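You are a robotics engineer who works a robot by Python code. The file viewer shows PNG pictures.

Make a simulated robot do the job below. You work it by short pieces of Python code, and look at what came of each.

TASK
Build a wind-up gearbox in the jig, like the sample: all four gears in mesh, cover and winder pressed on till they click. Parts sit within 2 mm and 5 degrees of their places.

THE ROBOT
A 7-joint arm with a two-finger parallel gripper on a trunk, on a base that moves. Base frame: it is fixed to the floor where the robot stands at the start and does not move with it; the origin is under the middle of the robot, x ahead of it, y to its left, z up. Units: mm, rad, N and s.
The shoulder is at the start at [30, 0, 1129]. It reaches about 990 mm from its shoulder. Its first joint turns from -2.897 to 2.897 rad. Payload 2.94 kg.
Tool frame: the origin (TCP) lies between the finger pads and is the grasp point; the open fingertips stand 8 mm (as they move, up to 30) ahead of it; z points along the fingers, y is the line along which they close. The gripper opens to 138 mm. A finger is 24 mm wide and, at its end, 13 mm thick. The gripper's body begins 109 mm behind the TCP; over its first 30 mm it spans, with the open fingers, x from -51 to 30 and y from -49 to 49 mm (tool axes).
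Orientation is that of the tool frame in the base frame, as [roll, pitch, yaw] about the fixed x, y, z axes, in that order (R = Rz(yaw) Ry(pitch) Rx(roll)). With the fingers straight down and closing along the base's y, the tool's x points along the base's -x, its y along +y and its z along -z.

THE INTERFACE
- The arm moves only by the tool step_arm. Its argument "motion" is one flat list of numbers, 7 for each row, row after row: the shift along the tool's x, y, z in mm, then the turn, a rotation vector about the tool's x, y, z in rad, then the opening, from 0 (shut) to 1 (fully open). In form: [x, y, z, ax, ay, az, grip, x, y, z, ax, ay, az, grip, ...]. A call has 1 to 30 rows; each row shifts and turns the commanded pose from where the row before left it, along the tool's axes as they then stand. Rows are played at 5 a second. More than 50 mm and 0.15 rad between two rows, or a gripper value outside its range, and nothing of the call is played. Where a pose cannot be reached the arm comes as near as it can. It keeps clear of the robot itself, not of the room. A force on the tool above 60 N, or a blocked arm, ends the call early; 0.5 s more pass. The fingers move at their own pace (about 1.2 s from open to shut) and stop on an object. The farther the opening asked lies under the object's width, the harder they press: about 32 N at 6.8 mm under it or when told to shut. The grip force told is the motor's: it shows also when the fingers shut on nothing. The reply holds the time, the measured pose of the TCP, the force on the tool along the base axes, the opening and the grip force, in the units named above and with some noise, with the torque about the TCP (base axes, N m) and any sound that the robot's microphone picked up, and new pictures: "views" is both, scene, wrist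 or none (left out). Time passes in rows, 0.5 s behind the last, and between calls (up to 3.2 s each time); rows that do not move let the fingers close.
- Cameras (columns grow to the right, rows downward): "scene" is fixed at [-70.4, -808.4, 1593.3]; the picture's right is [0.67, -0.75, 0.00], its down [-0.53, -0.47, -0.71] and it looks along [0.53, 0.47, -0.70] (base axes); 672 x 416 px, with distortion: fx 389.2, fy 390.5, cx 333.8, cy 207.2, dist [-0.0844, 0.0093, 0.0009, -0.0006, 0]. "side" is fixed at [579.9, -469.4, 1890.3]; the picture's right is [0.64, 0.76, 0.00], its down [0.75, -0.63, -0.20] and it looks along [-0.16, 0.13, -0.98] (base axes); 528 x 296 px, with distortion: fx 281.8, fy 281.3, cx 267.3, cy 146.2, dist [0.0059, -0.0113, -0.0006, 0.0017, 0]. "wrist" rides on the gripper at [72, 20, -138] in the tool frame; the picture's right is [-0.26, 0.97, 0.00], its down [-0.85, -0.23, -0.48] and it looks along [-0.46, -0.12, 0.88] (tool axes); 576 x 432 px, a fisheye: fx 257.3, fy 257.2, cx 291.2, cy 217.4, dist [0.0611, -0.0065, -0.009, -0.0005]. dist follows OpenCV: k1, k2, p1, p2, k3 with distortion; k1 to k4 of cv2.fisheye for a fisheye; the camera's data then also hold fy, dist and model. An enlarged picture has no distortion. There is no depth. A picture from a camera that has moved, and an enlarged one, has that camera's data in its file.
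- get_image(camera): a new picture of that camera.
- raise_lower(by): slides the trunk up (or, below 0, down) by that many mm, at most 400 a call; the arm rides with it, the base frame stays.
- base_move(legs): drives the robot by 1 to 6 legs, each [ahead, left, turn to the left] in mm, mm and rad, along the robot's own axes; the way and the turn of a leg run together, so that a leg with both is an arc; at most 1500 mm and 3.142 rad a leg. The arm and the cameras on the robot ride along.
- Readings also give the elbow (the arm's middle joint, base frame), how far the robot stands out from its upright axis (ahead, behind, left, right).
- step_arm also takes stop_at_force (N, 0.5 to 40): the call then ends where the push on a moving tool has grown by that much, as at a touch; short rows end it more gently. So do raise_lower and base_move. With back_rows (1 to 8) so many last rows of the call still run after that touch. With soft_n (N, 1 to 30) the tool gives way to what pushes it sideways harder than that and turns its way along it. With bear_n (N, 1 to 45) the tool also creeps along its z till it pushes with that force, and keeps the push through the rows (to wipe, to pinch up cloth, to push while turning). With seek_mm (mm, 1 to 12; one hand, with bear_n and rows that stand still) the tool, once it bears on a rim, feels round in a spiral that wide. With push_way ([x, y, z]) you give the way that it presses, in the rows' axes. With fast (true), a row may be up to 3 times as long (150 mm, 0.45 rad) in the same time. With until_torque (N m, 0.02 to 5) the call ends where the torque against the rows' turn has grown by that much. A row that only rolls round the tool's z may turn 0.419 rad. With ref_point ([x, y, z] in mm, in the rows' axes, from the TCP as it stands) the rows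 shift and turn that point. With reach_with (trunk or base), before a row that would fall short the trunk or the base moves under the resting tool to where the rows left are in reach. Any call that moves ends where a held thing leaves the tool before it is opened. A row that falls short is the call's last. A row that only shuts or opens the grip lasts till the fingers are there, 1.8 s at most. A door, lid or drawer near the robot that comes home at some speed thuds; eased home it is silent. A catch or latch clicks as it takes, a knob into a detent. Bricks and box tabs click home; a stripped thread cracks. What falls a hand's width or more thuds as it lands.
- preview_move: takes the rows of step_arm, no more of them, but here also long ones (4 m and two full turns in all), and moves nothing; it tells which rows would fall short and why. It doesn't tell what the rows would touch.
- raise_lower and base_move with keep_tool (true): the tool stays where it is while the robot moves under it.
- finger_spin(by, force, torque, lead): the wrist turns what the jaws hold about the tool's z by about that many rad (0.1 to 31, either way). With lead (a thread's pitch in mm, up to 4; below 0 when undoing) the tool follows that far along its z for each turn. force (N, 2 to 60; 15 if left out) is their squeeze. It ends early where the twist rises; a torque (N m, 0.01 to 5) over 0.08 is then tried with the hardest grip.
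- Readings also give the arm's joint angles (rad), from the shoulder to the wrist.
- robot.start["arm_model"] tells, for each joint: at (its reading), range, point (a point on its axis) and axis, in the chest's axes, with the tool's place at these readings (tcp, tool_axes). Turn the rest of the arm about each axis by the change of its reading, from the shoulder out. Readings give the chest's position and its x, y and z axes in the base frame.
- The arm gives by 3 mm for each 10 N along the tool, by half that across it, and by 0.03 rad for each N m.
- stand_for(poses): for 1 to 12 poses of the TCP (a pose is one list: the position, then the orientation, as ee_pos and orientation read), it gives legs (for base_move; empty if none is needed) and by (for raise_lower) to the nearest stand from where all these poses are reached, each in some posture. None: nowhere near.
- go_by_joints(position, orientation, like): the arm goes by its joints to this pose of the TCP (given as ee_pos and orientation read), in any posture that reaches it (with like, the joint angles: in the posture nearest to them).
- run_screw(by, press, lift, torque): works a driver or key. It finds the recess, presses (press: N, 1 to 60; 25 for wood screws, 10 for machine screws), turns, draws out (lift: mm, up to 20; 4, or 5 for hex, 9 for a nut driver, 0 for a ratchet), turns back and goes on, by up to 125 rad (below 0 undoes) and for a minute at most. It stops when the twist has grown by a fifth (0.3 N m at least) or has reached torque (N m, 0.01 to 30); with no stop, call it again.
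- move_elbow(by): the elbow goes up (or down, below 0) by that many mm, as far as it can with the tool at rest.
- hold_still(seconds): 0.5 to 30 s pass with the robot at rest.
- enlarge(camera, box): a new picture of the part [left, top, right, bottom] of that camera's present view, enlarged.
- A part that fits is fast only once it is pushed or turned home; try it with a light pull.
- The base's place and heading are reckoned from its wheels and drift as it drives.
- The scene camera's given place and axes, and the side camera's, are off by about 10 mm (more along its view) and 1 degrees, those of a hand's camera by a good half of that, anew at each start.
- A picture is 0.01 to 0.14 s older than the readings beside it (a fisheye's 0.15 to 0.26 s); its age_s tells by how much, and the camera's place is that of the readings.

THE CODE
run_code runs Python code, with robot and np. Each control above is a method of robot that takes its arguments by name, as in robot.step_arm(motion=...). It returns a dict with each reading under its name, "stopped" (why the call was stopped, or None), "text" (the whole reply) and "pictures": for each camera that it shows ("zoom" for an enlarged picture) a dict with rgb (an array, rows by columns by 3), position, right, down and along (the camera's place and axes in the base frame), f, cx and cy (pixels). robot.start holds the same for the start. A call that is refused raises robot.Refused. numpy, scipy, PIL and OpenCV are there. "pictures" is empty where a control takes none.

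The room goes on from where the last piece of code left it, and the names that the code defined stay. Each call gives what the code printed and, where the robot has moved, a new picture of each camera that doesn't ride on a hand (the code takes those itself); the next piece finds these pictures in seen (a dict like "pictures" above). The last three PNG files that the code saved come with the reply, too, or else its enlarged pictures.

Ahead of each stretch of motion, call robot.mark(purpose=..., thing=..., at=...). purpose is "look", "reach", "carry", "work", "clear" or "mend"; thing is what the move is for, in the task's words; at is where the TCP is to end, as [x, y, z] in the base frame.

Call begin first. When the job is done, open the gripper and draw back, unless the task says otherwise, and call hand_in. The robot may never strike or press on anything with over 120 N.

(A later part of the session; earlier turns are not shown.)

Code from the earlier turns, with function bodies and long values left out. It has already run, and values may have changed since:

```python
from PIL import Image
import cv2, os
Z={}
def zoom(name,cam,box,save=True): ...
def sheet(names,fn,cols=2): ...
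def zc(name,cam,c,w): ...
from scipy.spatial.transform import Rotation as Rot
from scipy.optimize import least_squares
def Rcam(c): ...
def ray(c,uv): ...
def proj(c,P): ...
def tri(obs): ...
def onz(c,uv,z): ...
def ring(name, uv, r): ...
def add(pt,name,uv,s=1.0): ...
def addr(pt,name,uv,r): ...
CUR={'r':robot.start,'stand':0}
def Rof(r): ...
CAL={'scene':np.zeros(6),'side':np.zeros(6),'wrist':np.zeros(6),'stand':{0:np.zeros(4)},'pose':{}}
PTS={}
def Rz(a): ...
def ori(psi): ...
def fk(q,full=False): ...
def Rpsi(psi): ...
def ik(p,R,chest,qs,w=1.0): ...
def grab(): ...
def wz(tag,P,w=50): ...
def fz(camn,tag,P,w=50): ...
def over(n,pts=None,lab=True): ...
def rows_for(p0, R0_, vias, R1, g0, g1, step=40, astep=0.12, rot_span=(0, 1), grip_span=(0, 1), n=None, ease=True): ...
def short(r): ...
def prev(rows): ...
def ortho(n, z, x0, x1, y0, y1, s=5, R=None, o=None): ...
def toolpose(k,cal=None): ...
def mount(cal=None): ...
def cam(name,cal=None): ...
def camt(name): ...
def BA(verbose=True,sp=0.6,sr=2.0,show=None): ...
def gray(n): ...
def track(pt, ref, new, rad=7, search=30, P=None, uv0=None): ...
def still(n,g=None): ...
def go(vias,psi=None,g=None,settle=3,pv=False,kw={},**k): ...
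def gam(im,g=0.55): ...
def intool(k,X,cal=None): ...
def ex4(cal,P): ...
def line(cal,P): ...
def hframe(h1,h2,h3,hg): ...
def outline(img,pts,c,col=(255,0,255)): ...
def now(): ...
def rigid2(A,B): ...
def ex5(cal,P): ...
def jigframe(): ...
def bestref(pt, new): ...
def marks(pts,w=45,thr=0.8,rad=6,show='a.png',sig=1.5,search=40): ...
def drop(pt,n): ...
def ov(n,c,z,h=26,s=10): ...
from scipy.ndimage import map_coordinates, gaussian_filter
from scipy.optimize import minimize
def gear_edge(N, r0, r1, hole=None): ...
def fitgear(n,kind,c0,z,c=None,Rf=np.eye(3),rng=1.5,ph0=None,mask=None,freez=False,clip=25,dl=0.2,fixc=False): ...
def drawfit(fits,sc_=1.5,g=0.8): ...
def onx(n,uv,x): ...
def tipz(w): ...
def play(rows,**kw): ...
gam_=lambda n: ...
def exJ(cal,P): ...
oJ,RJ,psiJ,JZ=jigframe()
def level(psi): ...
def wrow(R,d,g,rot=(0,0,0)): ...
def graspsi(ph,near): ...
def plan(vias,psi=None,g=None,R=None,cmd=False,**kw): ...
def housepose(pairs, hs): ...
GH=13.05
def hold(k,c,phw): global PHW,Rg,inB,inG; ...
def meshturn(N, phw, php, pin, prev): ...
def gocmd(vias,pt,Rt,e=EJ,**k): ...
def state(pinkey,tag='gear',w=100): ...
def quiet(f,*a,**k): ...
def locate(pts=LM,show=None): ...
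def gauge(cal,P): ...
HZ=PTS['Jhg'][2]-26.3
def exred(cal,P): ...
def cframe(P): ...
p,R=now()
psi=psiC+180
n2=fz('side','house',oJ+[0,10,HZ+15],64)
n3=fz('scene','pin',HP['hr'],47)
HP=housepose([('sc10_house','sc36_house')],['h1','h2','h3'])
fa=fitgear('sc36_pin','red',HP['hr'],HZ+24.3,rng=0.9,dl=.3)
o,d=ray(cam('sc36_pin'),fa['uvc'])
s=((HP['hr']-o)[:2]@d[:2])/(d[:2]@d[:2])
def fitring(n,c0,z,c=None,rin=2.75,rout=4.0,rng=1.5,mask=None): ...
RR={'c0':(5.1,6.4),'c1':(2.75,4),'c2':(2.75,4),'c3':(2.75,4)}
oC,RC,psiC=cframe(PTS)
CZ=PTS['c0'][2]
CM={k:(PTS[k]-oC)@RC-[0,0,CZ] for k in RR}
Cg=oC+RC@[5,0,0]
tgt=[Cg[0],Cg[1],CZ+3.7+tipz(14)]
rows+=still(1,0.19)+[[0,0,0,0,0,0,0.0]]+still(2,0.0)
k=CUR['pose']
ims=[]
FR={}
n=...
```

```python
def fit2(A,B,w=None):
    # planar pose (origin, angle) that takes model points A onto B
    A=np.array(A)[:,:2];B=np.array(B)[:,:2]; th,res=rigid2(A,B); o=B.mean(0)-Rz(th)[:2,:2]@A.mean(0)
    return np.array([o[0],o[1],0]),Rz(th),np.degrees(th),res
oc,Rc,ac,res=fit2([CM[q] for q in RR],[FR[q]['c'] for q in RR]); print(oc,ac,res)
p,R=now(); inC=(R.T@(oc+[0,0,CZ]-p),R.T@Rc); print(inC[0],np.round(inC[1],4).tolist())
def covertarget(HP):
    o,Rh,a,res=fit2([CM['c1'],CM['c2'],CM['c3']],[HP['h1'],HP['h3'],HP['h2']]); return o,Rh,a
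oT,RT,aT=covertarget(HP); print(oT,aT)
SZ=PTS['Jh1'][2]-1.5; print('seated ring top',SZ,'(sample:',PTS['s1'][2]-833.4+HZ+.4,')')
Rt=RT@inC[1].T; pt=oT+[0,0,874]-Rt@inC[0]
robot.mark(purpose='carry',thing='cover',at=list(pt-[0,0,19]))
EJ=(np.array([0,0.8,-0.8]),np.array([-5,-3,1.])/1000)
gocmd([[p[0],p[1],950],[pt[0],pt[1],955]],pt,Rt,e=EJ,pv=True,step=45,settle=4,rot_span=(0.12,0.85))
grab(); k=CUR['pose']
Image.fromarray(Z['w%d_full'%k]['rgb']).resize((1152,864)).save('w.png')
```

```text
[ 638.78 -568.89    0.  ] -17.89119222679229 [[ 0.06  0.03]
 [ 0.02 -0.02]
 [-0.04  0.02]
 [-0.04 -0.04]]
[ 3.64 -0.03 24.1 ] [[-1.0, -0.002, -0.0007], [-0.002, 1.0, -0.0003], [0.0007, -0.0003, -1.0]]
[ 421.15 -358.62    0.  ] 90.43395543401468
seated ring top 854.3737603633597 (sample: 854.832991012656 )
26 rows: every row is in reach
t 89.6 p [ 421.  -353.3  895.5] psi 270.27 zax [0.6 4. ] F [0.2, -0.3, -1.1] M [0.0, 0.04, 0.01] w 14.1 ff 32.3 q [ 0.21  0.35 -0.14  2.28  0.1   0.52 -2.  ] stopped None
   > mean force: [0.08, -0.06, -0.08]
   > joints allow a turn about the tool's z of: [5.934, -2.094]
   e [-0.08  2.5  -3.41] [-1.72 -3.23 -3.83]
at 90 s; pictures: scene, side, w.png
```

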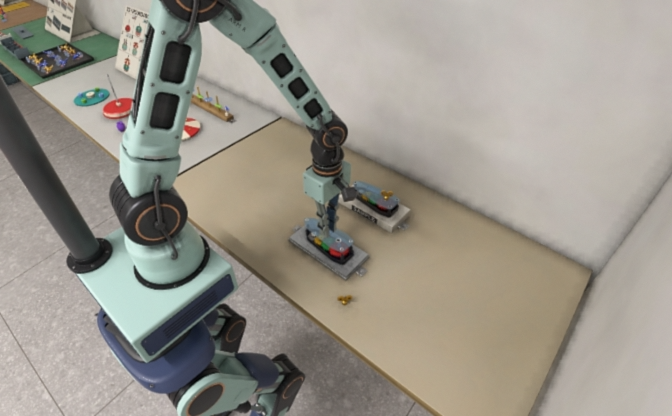

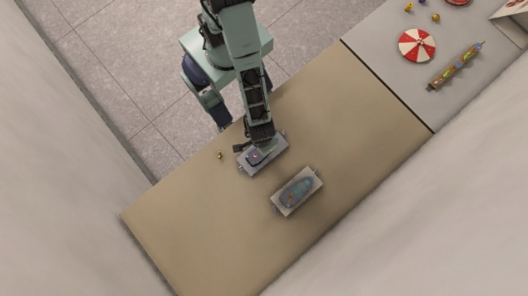

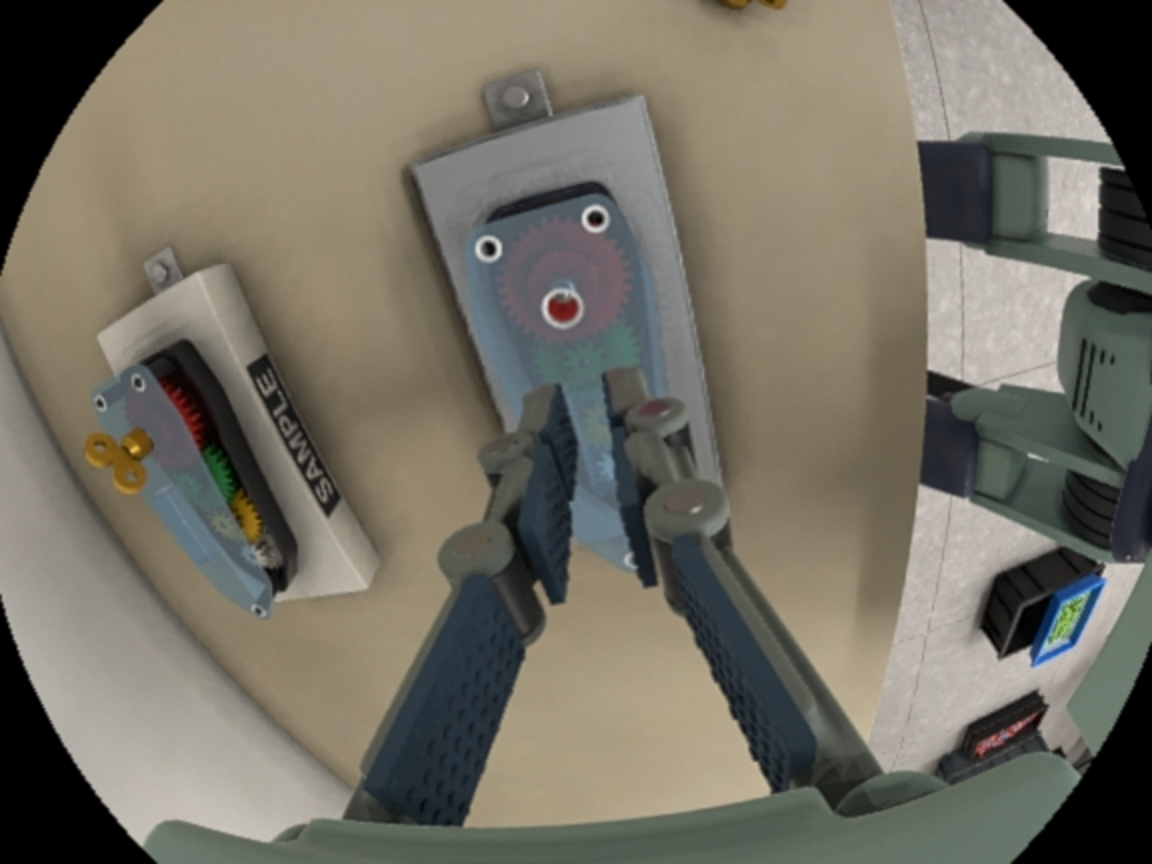

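```python
marks(['jA','pnA','pfA','sA','s1','s2','s3'],show='b.png',thr=0.85); BA(False); k=CUR['pose']; print(CAL['pose'].get(k))
inR={q:inC[0]+inC[1]@CM[q] for q in RR}
def ringshow(w=40):
    k=CUR['pose']; ims=[]; p,R=now()
    T=dict(HP); T['arbor']=HP['hr']+[0,0,13.9]
    for q in ['c2','c3','c0','c1']:
        n=wz(q,p+R@inR[q]-[0,0,3],w); f=fitring(n,inR[q],inR[q][2],c=camt(n),rin=RR[q][0],rout=RR[q][1],rng=0.5); print(q,f['c']-inR[q],round(f['score'],2),'world',p+R@inR[q])
        ims.append(gam(over(n,T),.6))
    return ims
ims=ringshow(); sheet(ims,'a.png')
p,R=now(); oc=p+R@inC[0]; print('off',oc-oT,'rot',1000*Rot.from_matrix(R@inC[1]@RT.T).as_rotvec())
n=fz('scene','house',oJ+[0,10,HZ+30],70); Image.fromarray(cv2.resize(gam(over(n,{**HP,**{q:p+R@inR[q] for q in RR}},False),.7),None,fx=2,fy=2,interpolation=cv2.INTER_CUBIC)).save('c.png')
```

```text
jA sd_jigA [297.6  307.22] 0.702 [-2.47 -2.35]
pnA w6_pnA [295 261] 0.324 [ 18.67 -48.2 ]
pfA w2_jigA [277.04 280.6 ] 0.777 [-26.36 -27.16]
sA w0_smpA [326.21 308.91] 0.674 [ 2.93 -0.58]
s1 w1_smpB [307.78 266.24] 0.957 [-5.91 -1.68]
s2 w1_smpA [313.03 297.66] 0.938 [-6.98 -4.3 ]
s3 w1_smpA [315.39 294.01] 0.935 [-8.43 -4.35]
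[-0.02  0.34 -0.17  0.31  0.61  0.97]
c2 [-0.09  0.03  0.  ] 1.58 world [ 404.2  -412.24  871.  ]
  w38_c2 h3 271.5 253.8
c3 [-0.12 -0.01  0.  ] 1.57 world [ 438.17 -412.11  871.  ]
  w38_c3 h2 308.2 246.6
c0 [-0.17  0.09  0.  ] 1.48 world [ 421.15 -387.75  871.1 ]
  w38_c0 hg 387.9 538.3
  w38_c0 hr 290.8 215.2
  w38_c0 arbor 283.3 254.2
c1 [-0.09  0.1   0.  ] 0.57 world [ 420.7  -280.21  871.46]
  w38_c1 h1 272.1 183.4
off [ -0.12   2.13 871.21] rot [ 3.6   0.38 -3.86]
at 90 s; pictures: b.png, a.png, c.png
```

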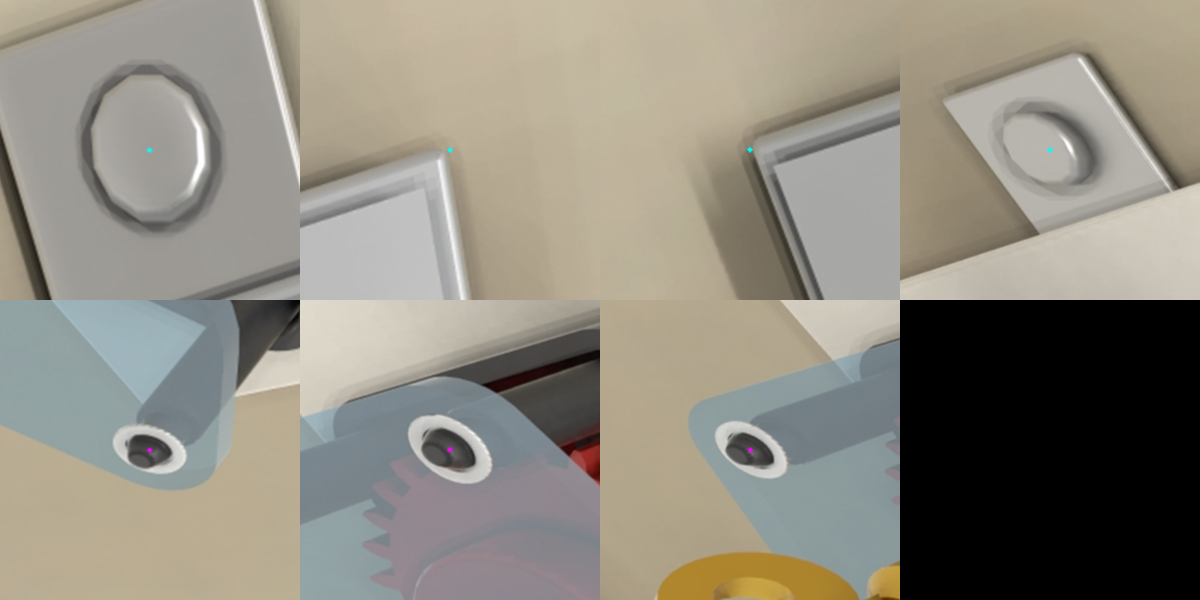

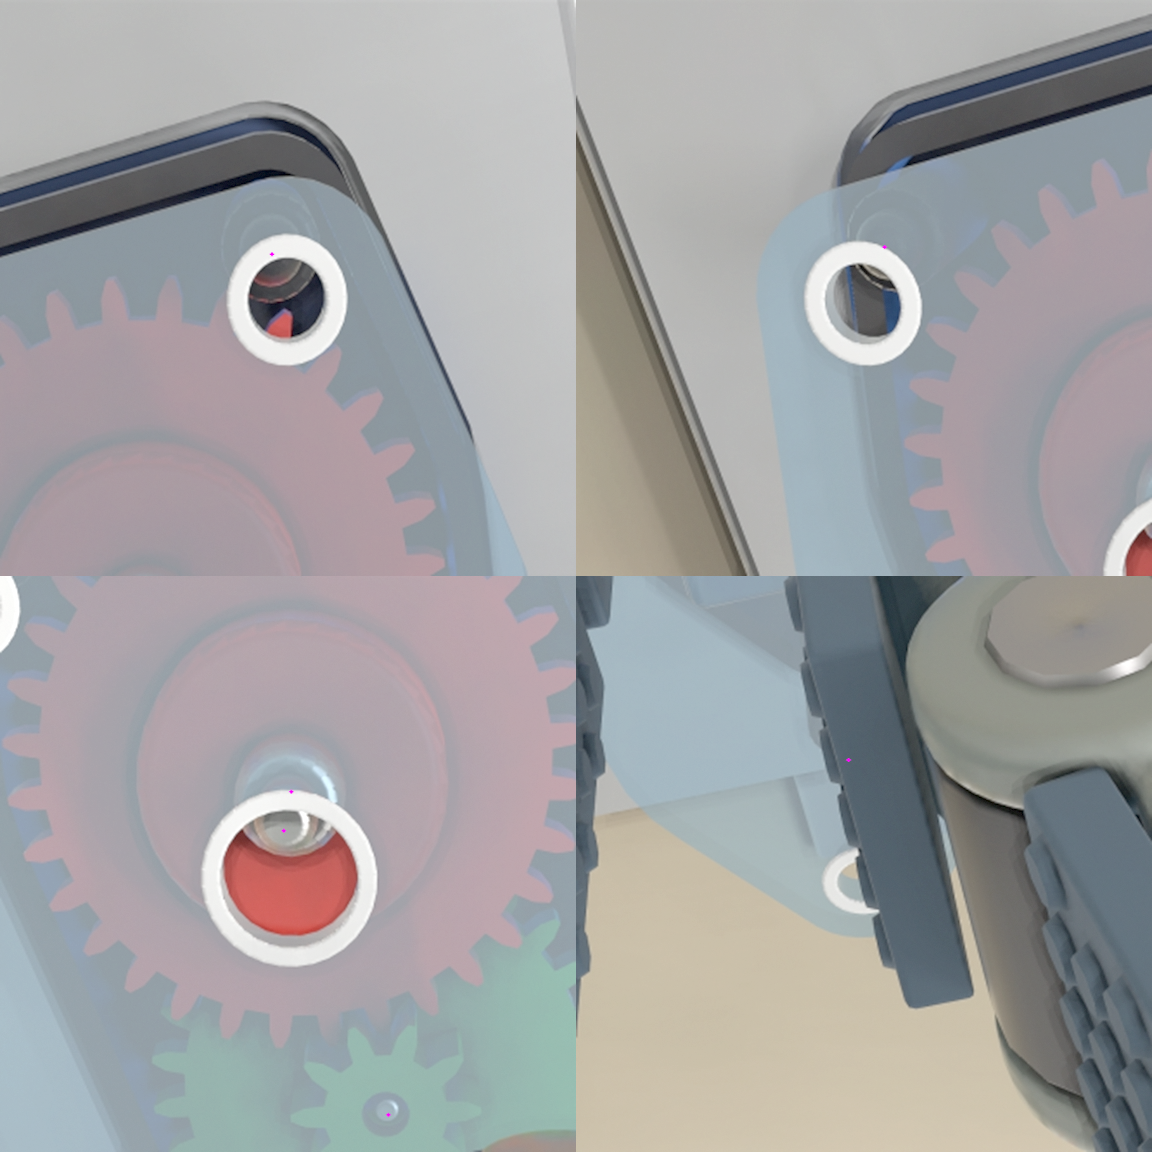

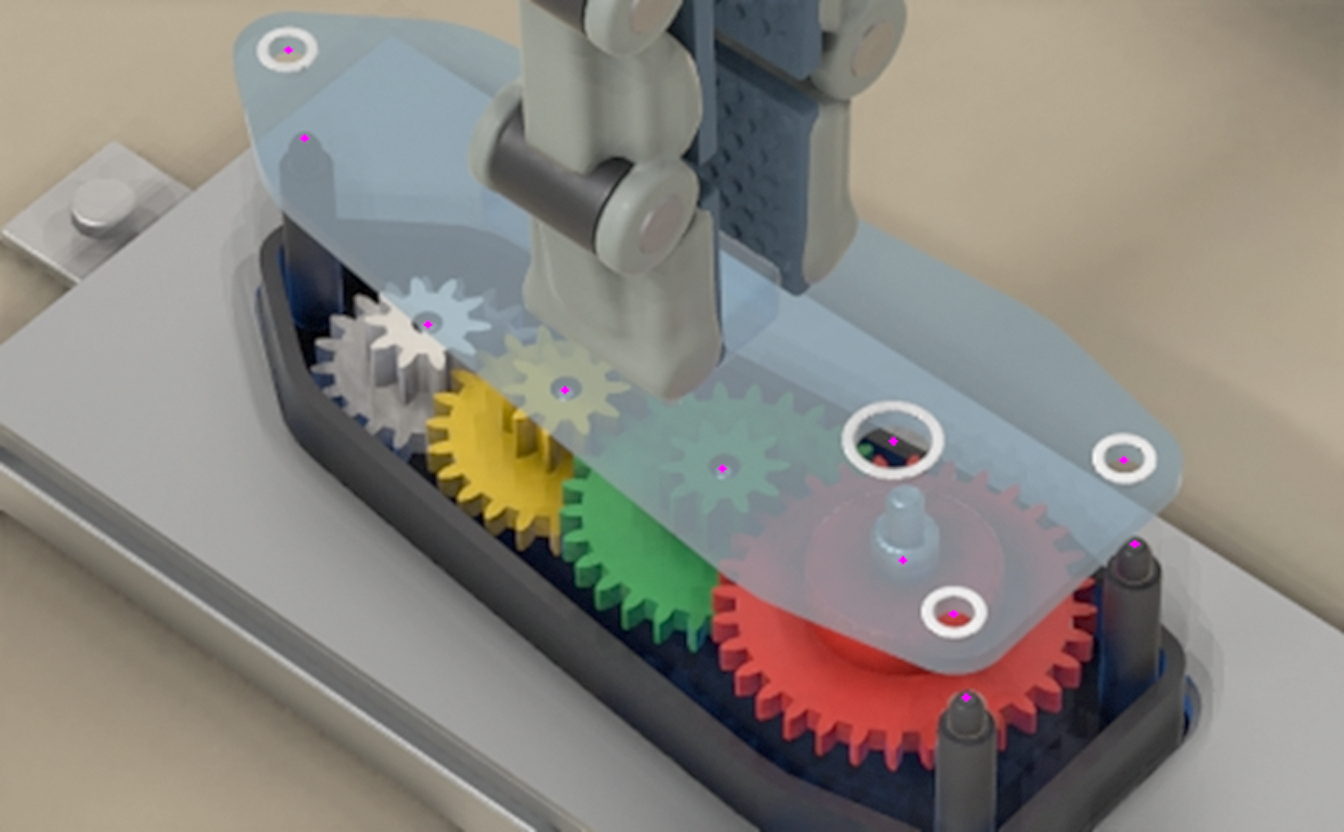

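```python
add('jA','w38_jA',(296,301),2);add('pnA','w38_pnA',(269,299),2);add('pfA','w38_pfA',(302,296),2); BA(False)
LM=('jA','pnA','pfA','s1','s2','s3')
def cstate():
    locate(pts=LM); ims=quiet(ringshow)
    p,R=now(); oc=p+R@inC[0]; off=oc-oT; rot=1000*Rot.from_matrix(R@inC[1]@RT.T).as_rotvec()
    print('off',off,'over seat',oc[2]-SZ,'rot',rot); print('holes-posts',[ (p+R@inR[a]-HP[b]) for a,b in [('c1','h1'),('c2','h3'),('c3','h2')]])
    n=fz('scene','house',oJ+[0,10,HZ+30],70); sheet(ims[:3]+[gam(over(n,{q:p+R@inR[q] for q in RR},False),.7)],'a.png'); return off,rot
p,R=now(); off=p+R@inC[0]-oT; rot=Rot.from_matrix(R@inC[1]@RT.T).as_rotvec(); print(off,rot*1000); g=CUR['g']
play([wrow(R,[-0.7*off[0],-0.75*off[1],-4],g,R.T@(-0.8*rot)),wrow(R,[0,0,-(off[2]-862.5-4)],g)]+still(3))
off,rot=cstate()
```

```text
[ -0.19   2.29 871.5 ] [ 2.96  1.29 -4.85]
t 90.7 p [ 419.5 -355.1  888.3] psi 270.79 zax [ 5.6 -3.9] F [0.0, 1.2, -0.3] M [-0.02, 0.01, 0.02] w 14.1 ff 31.8 q [ 0.21  0.37 -0.14  2.29  0.1   0.48 -2.01] stopped None
   > mean force: [0.11, -0.05, -0.64]
   > joints allow a turn about the tool's z of: [5.934, -2.094]
   e [-1.71  2.41 -1.61] [-7.27 -7.29  1.3 ]
6 marks; pose corr [ 1.18 -0.05 -0.76  0.47  1.6  -0.27]
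off [ -0.3   -0.25 863.45] over seat 9.07890125159463 rot [-4.18 -3.72  3.92]
holes-posts [array([-0.57, -0.19,  7.21]), array([-0.12, -0.45,  7.69]), array([-0.06, -0.12,  7.81])]
at 91 s; pictures: scene, side, a.png
```

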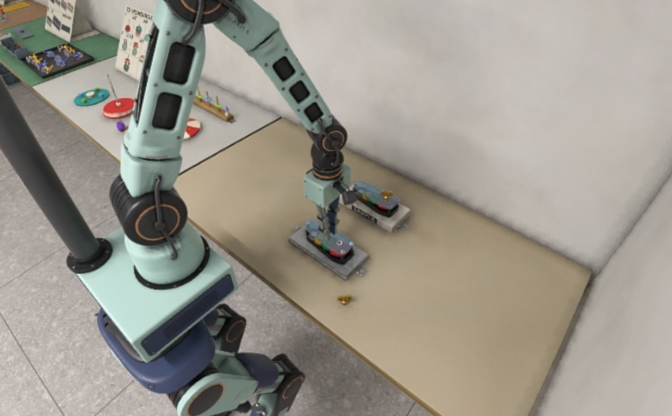

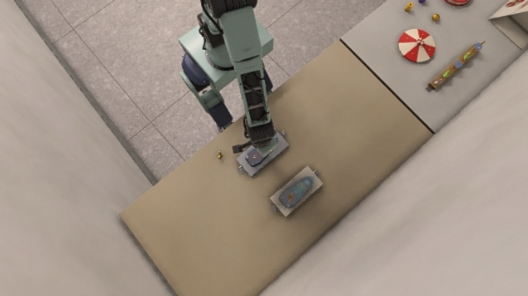

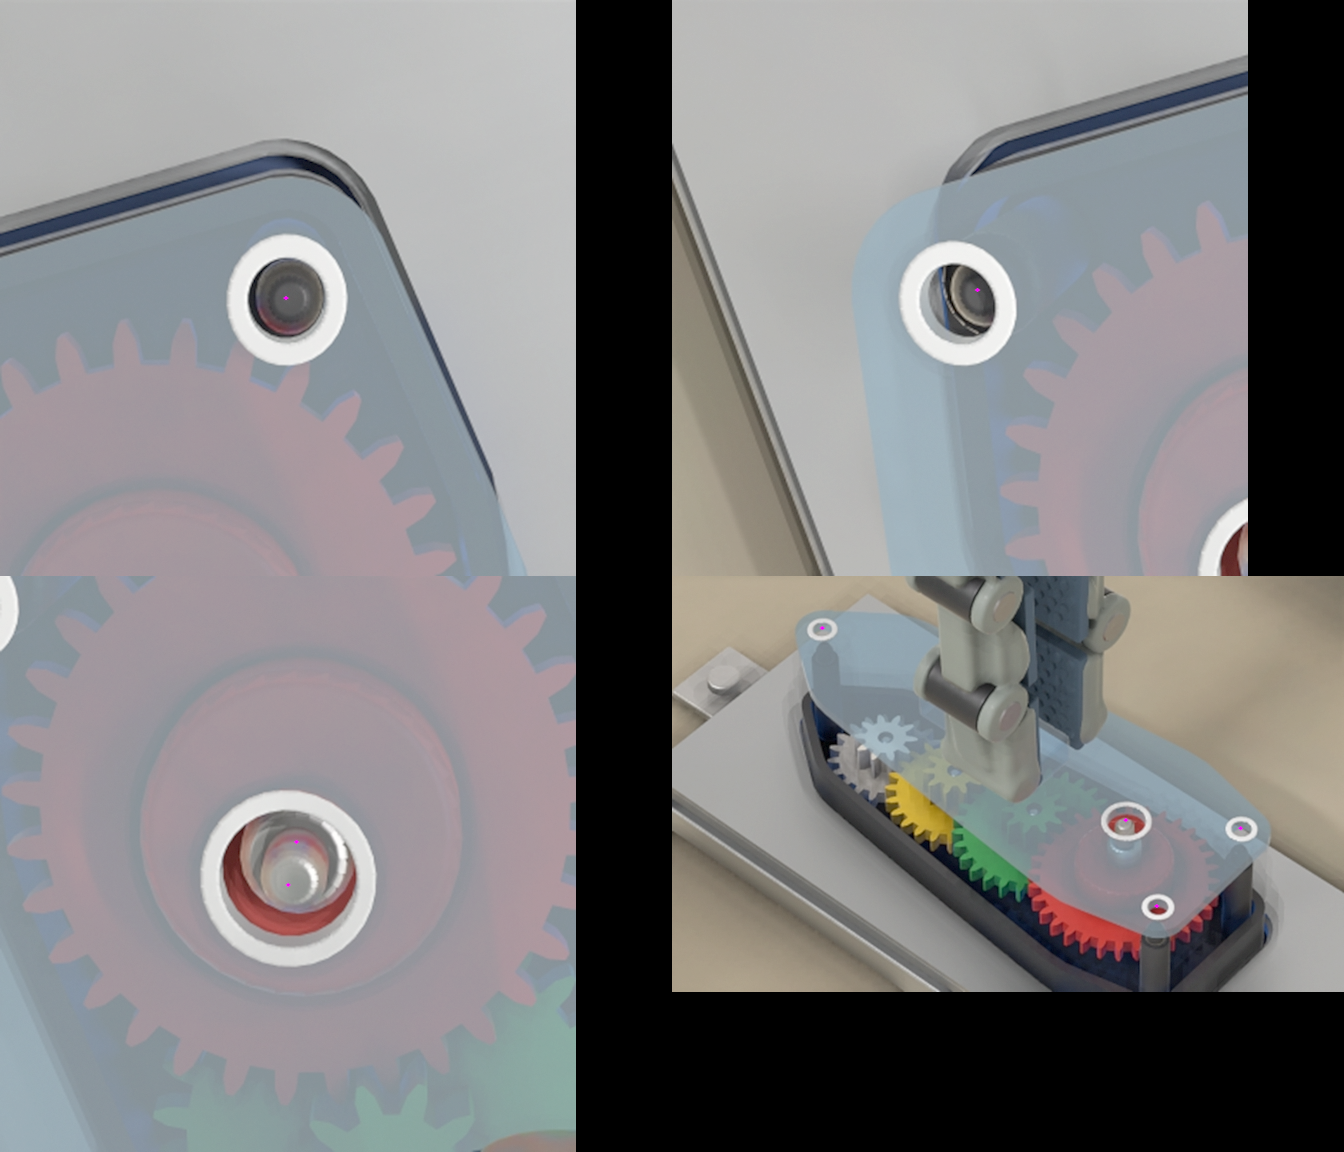

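```python
p,R=now(); g=CUR['g']
robot.mark(purpose='work',thing='cover',at=list(p-[0,0,9]))
r=play([wrow(R,[0.2,0.15,-2],g)]+[wrow(R,[0,0,-1.3],g)]*6+still(3))
off,rot=cstate()
```

```text
t 92.8 p [ 421.5 -354.8  879.3] psi 270.85 zax [ 4.7 -4.9] F [-0.3, 0.2, -0.6] M [0.05, 0.03, 0.0] w 14.1 ff 32.0 q [ 0.22  0.39 -0.13  2.29  0.11  0.46 -2.02] stopped None
   > mean force: [-0.53, -0.05, 0.66]
   > joints allow a turn about the tool's z of: [5.934, -2.094]
   e [ 0.15  2.5  -0.81] [-8.28 -6.31  2.3 ]
6 marks; pose corr [-0.02  0.07  0.34  1.11  0.85 -1.21]
off [  0.5    0.16 855.55] over seat 1.1777522440027042 rot [-4.55 -3.49  3.97]
holes-posts [array([ 0.22,  0.23, -0.72]), array([ 0.67, -0.04, -0.18]), array([ 0.73,  0.3 , -0.08])]
at 93 s; pictures: scene, side, a.png
```

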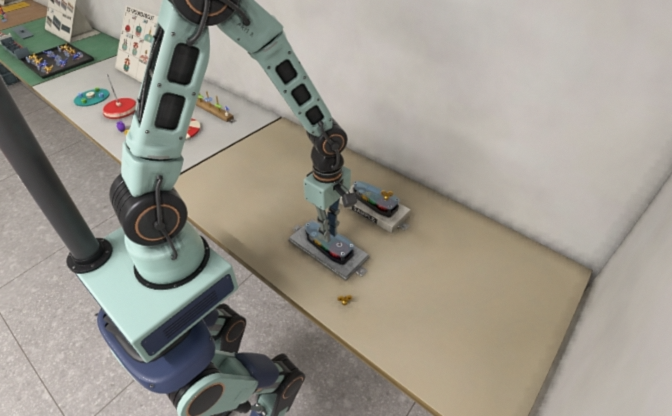

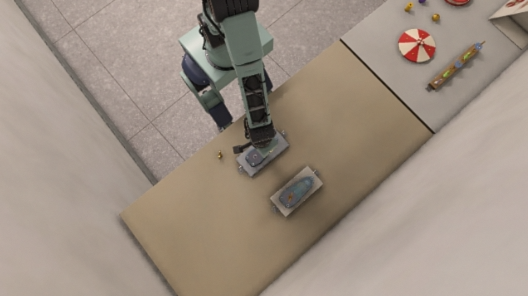

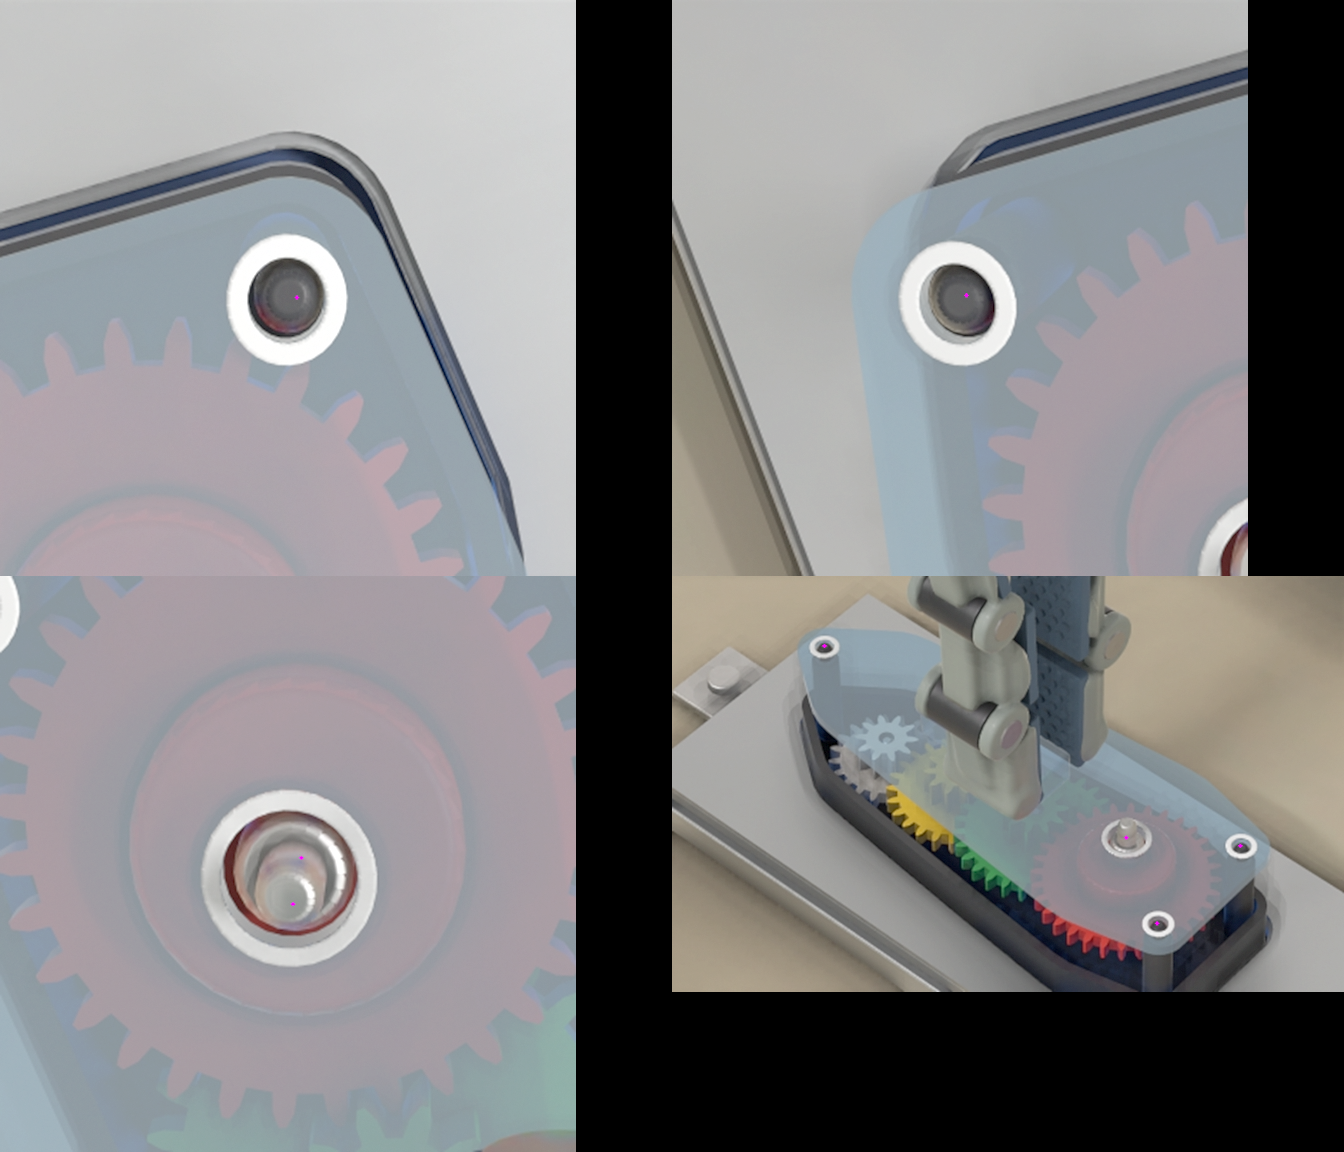

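```python
p,R=now(); g=CUR['g']
r=play([wrow(R,[0,0,-1.25],g)]*6+still(2))
print(r['text'])
off,rot=cstate()
```

```text
t 94.5 p [ 421.9 -355.4  877.6] psi 270.96 zax [ 3.6 -0.9] F [-2.3, 1.7, 20.0] M [0.13, 0.15, 0.04] w 14.1 ff 32.1 q [ 0.23  0.4  -0.13  2.28  0.11  0.46 -2.02] stopped None
   > mean force: [-2.81, 1.84, 19.72]
   > joints allow a turn about the tool's z of: [5.934, -2.094]
   > heard: snap
   e [0.59 1.84 4.99] [-4.29 -5.25  4.29]
time: 94.5
ee_pos: [421.9, -355.4, 877.6]
orientation: [-3.138, -0.001, -1.554]
wrist_force: [-2.3, 1.7, 20.0]
mean force: [-2.81, 1.84, 19.72]
moment: [0.13, 0.15, 0.04]
gripper_width: 14.1
finger_force: 32.1
joint angles: [0.227, 0.401, -0.126, 2.283, 0.113, 0.461, -2.021]
elbow: [251.1, -281.0, 1449.1]
joints allow a turn about the tool's z of: [5.934, -2.094]
trunk travel left (down, up): [-350.0, 104.0]
robot x, y, heading: [52.7, -240.0, 0.007]
stands out: [418.0, 283.0, 283.0, 283.0]
chest position: [53.4, -239.0, 1129.7]
chest axes: [[1.0, 0.0073, 0.0014], [-0.0073, 1.0, -0.0006], [-0.0014, 0.0005, 1.0]]
heard: snap
6 marks; pose corr [-0.36  0.33  0.52  0.79  0.46 -2.77]
off [  0.55  -0.09 854.02] over seat -0.35152078795272246 rot [-0.88 -2.83  4.4 ]
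holes-posts [array([ 0.24, -0.03, -1.96]), array([ 0.75, -0.3 , -1.91]), array([ 0.81,  0.05, -1.82])]
at 95 s; pictures: scene, side, a.png
```

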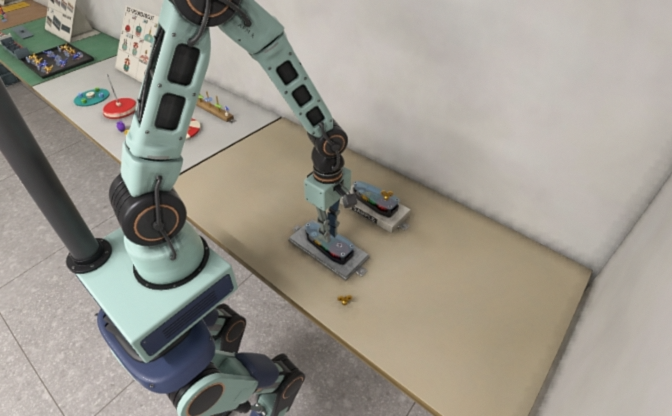

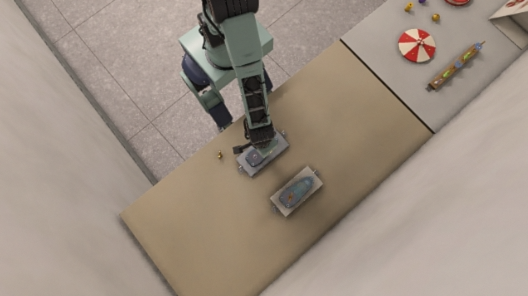

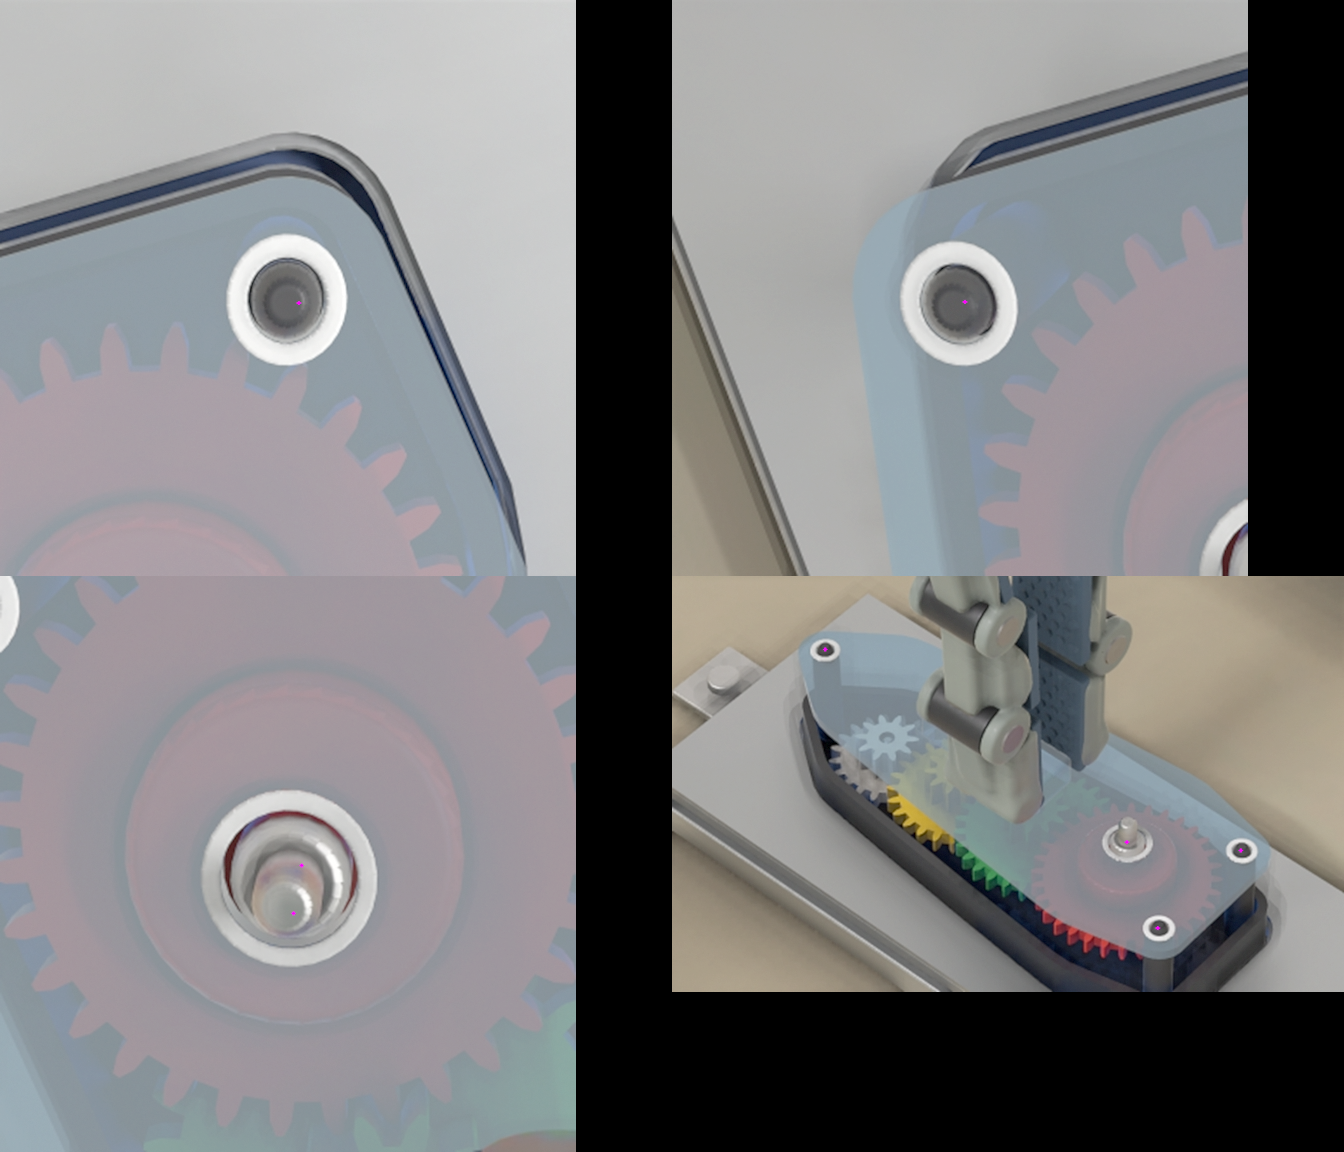

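```python
p,R=now(); g=CUR['g']
r=play([wrow(R,[-0.2,0.1,3],g),wrow(R,[-0.2,0.1,3],g),wrow(R,[0,0,1.3],g),wrow(R,[0,0,1.2],g)]+still(3))
off,rot=cstate()
```

```text
t 96.0 p [ 421.2 -355.   880. ] psi 270.85 zax [ 5.6 -2.9] F [-0.1, -0.1, -2.1] M [-0.03, -0.03, -0.05] w 14.1 ff 32.1 q [ 0.22  0.39 -0.13  2.29  0.11  0.46 -2.02] stopped None
   > mean force: [0.65, -0.02, -0.98]
   > joints allow a turn about the tool's z of: [5.934, -2.094]
   e [ 0.25  2.07 -1.11] [-6.27 -7.28  2.29]
6 marks; pose corr [-0.67 -0.61  0.11 -0.66  0.49 -1.88]
off [ -0.42  -0.71 856.02] over seat 1.6484140688294247 rot [-4.31 -4.82  3.3 ]
holes-posts [array([-0.64, -0.65, -0.23]), array([-0.28, -0.91,  0.25]), array([-0.22, -0.59,  0.4 ])]
at 96 s; pictures: scene, side, a.png
```

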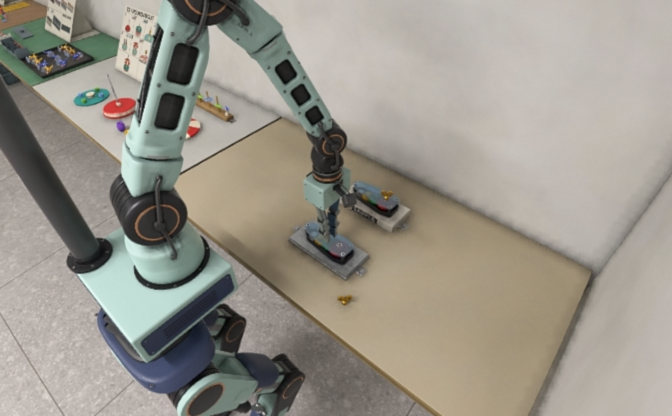

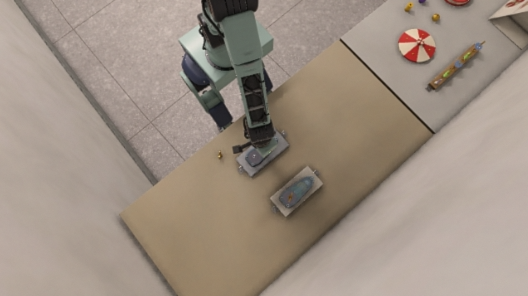

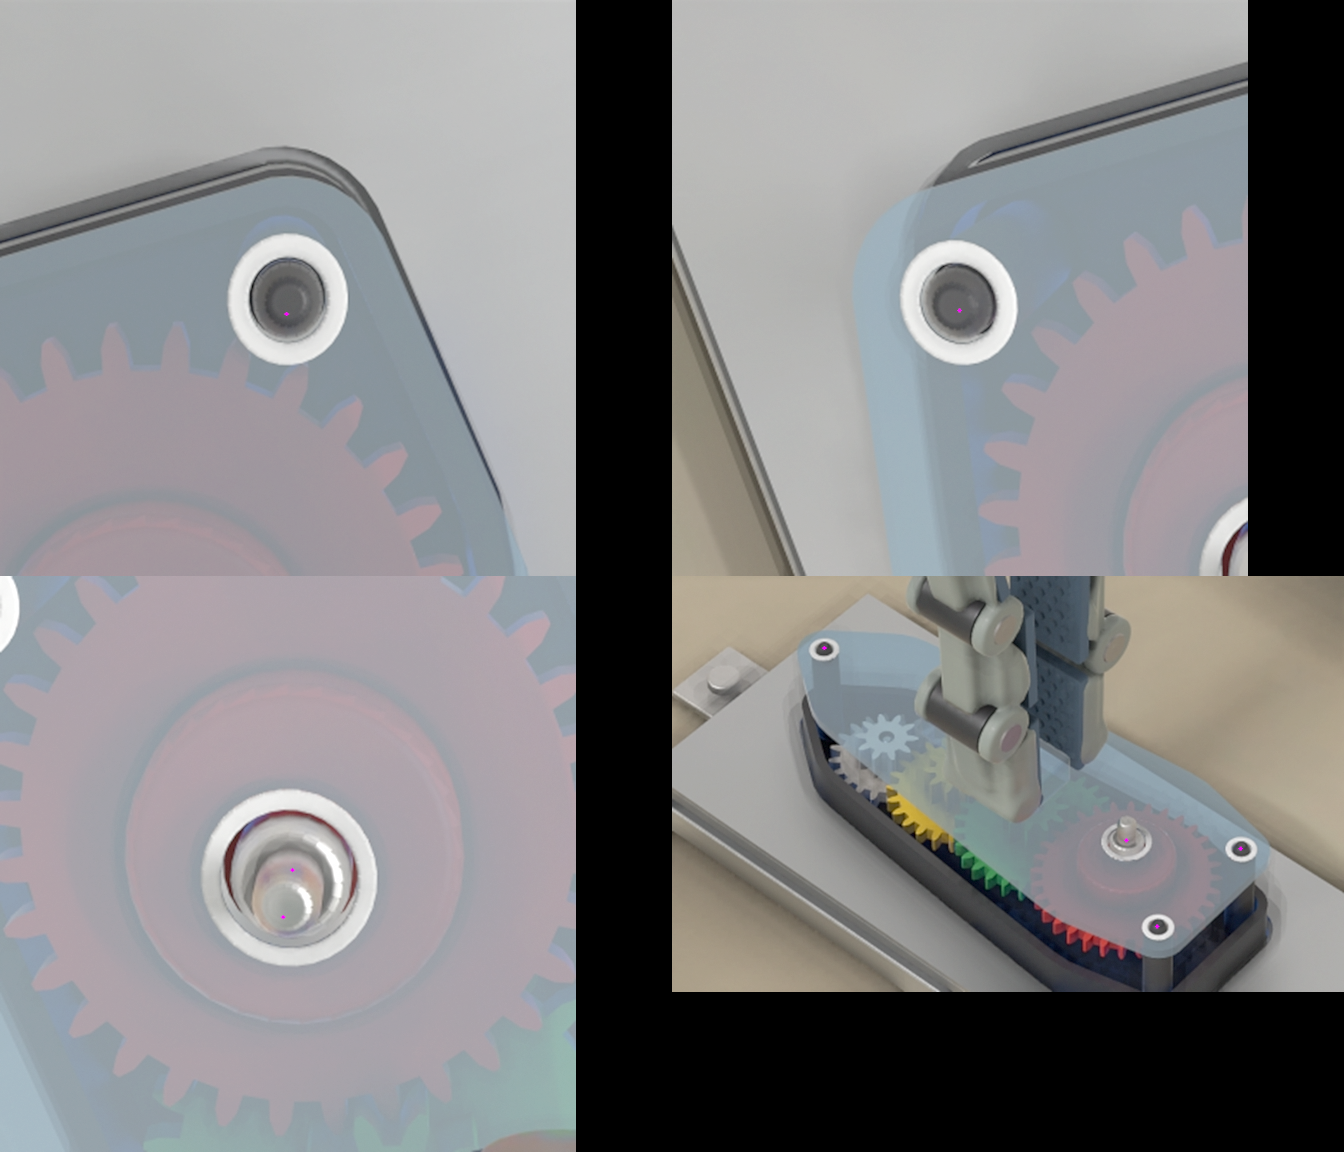

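```python
KO=[('sc_key',(277,211),1,-1),('sc_key',(392,199),-1,-1),('w3_key',(309,231),1,1),('w3_key',(263,345),-1,1),('w2_key',(337,269),1,1),('w2_key',(292,381),-1,1),('w1_jA',(203,97),1,-1),('w1_jA',(152,170),-1,-1)]
def keypt(x,a,b): return np.array([x[0],x[1],x[2]])+Rz(x[3])@[a*x[4],-b*x[5],0]
s=least_squares(lambda x:np.concatenate([proj(cam(n),keypt(x,a,b))[0]-uv for n,uv,a,b in KO]),[323,-490,830,np.radians(138),9,3]); KX=s.x; print(KX,np.degrees(KX[3]),s.fun)
T0_=PTS['green'][2]-GH; print('table',T0_,'hole height',KX[2]-T0_)
def keymodel(o,R,hz=None):
    th=np.linspace(0,2*np.pi,50); L=[]
    for z,r_ in [(0,6.5),(10,6.5),(13.5,3.5)]: L.append(np.c_[r_*np.cos(th),r_*np.sin(th),th*0+z])
    for a in (1,-1):
        for b in (1,-1): L.append(np.c_[a*KX[4]+8.2*np.cos(th),th*0+b*KX[5],KX[2]-T0_+8.2*np.sin(th)])
    return np.vstack(L)@R.T+o
def dots(n,P,sc_=1,g=1):
    im=cv2.resize(gam(Z[n]['rgb'],g),None,fx=sc_,fy=sc_,interpolation=cv2.INTER_CUBIC)
    for u,v in (proj(cam(n),P)+.5)*sc_-.5: cv2.circle(im,(int(u*16),int(v*16)),12,(255,0,255),-1,cv2.LINE_AA,4)
    return im
M=keymodel(np.array([KX[0],KX[1],T0_]),Rz(KX[3]))
sheet([dots('sc_key',M,2)[200:700,400:1000],dots('w3_key',M,2)[280:800,320:920],dots('w0_key',M,3)[620:1140,620:1220],dots('w1_jA',M,3)[140:660,260:860]],'a.png')
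```

```text
[ 326.08 -488.98  826.5     2.4    10.08    1.52] 137.70421321779267 [-0.61  0.11  0.42  0.45  0.54 -0.21  0.84 -0.23 -0.36 -0.17 -0.33 -0.19 -0.27  1.54  0.    0.38]
table 807.0756266368842 hole height 19.420397372856087
at 96 s; pictures: a.png
```

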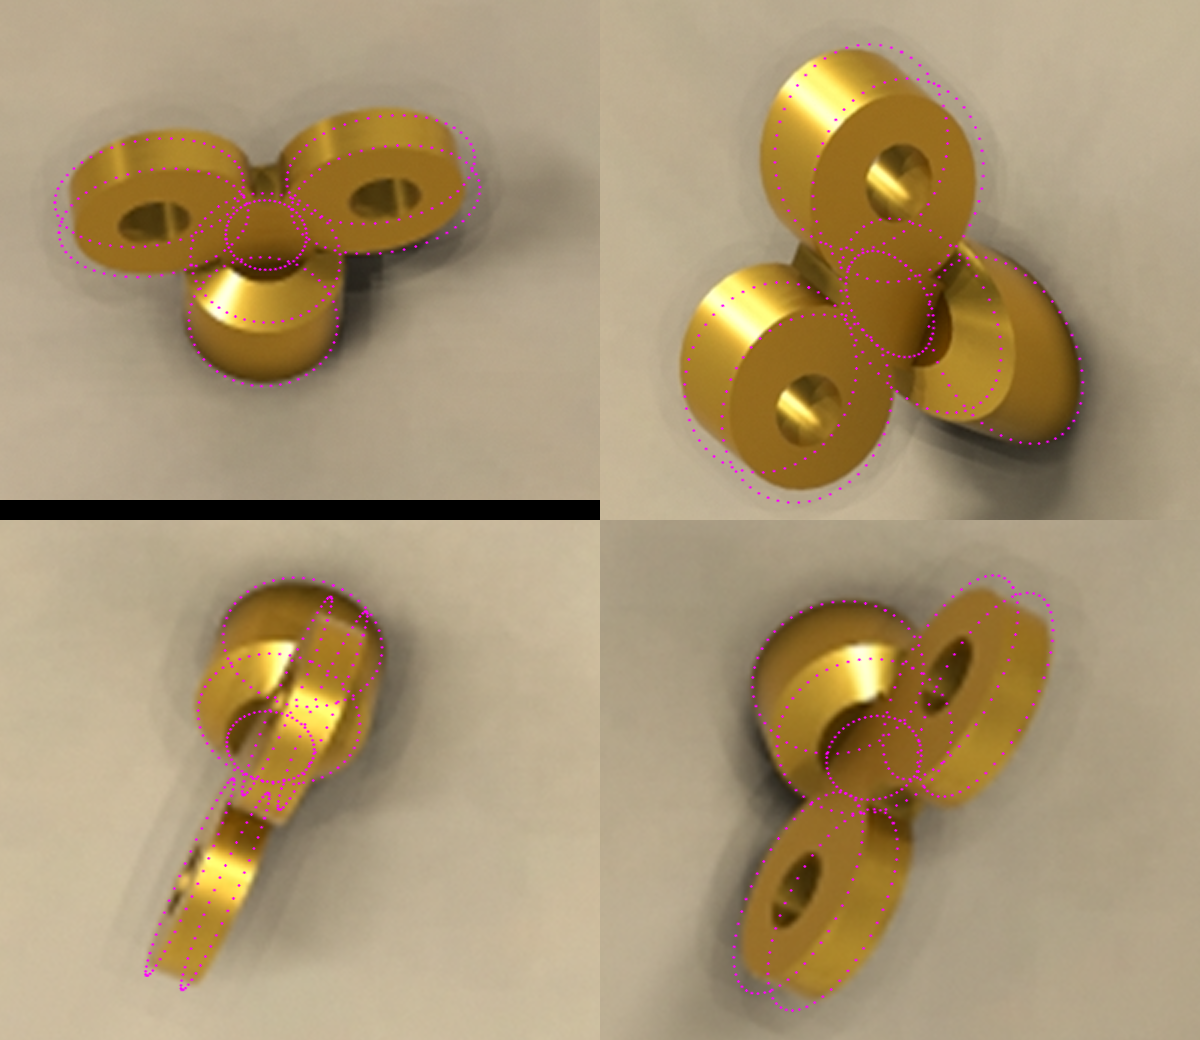

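```python
SO=[('sc_sample',(403,156),1,-1),('sc_sample',(474,161),-1,-1),('w1_smpA',(525,326),1,-1),('w1_smpA',(457,361),-1,-1),('w0_smpA',(435,478),1,-1),('w0_smpA',(377,512),-1,-1)]
s=least_squares(lambda x:np.concatenate([proj(cam(n),keypt(np.r_[x,KX[4:]],a,b))[0]-uv for n,uv,a,b in SO]),[620,-388,890,np.radians(121)]); SX=s.x
print('sample winder',SX,np.degrees(SX[3]),s.fun,'foot over ring top',SX[2]-(KX[2]-T0_)-PTS['s1'][2])
p,R=now(); g=CUR['g']
robot.mark(purpose='carry',thing='cover (set the box back down)',at=list(p-[0,0,2]))
play([wrow(R,[0.2,0.2,-1.3],g),wrow(R,[0,0,-1.2],g)]+still(1))
robot.mark(purpose='clear',thing='cover',at=list(p+[0,0,35]))
play([[0,0,0,0,0,0,0.17],[0,0,0,0,0,0,0.17],[0,0,-6,0,0,0,0.17],[0,0,-12,0,0,0,0.17],[0,0,-17,0,0,0,0.17]])
psi=np.degrees(KX[3])+180
robot.mark(purpose='reach',thing='winder',at=[KX[0],KX[1],T0_+31.5])
go([[p[0]-15,p[1]-20,925],[KX[0],KX[1],920],[KX[0],KX[1],872]],psi=psi,g=0.17,pv=True,step=35,cmd=True,rot_span=(0,0.85),settle=4)
grab(); k=CUR['pose']
Image.fromarray(Z['w%d_full'%k]['rgb']).resize((1152,864)).save('w.png')
n=fz('scene','house',oJ+[0,10,HZ+25],70);n2=fz('side','house',oJ+[0,10,HZ+15],64);n3=fz('scene','pin',HP['hr'],47)
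sheet([gam(Z[k]['rgb'],.7) for k in (n,n2,n3)],'a.png');print(n,n2,n3)
```

```text
sample winder [ 621.1  -388.74  891.38    2.11] 120.86520749851425 [-1.02 -2.07 -0.58  1.31 -1.7   0.71  0.15  1.57 -0.49 -0.56  0.7  -1.06] foot over ring top 1.4598662822503456
t 96.7 p [ 420.3 -356.   878.6] psi 270.79 zax [4.6 0.1] F [1.1, -0.8, 2.1] M [0.11, 0.05, -0.1] w 14.1 ff 31.5 q [ 0.23  0.39 -0.12  2.29  0.11  0.46 -2.02] stopped None
   > joints allow a turn about the tool's z of: [5.934, -2.094]
   e [-0.84  0.85 -0.01] [-3.29 -6.24  1.29]
t 98.4 p [ 419.3 -354.8  913.5] psi 270.79 zax [-1.5 -7. ] F [0.1, 0.4, 0.0] M [0.03, 0.03, -0.02] w 23.0 ff 0.0 q [ 0.2   0.3  -0.15  2.28  0.07  0.56 -1.97] stopped None
   > joints allow a turn about the tool's z of: [5.934, -2.094]
   e [-1.89  2.17 -0.11] [-10.37  -0.14   1.3 ]
14 rows: every row is in reach
t 101.4 p [ 326.3 -487.5  871. ] psi 317.72 zax [ 3.4 -5.2] F [-0.2, 0.4, 0.2] M [-0.01, 0.04, 0.03] w 23.0 ff 0.0 q [ 1.08  0.41  0.31  2.32 -0.3   0.44 -2.92] stopped None
   > mean force: [-0.19, 0.16, 0.07]
   > joints allow a turn about the tool's z of: [6.283, -0.873]
   e [ 0.22  1.48 -1.  ] [-5.22 -3.37  0.2 ]
sc45_house sd45_house sc45_pin
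at 101 s; pictures: scene, side, w.png, a.png
```

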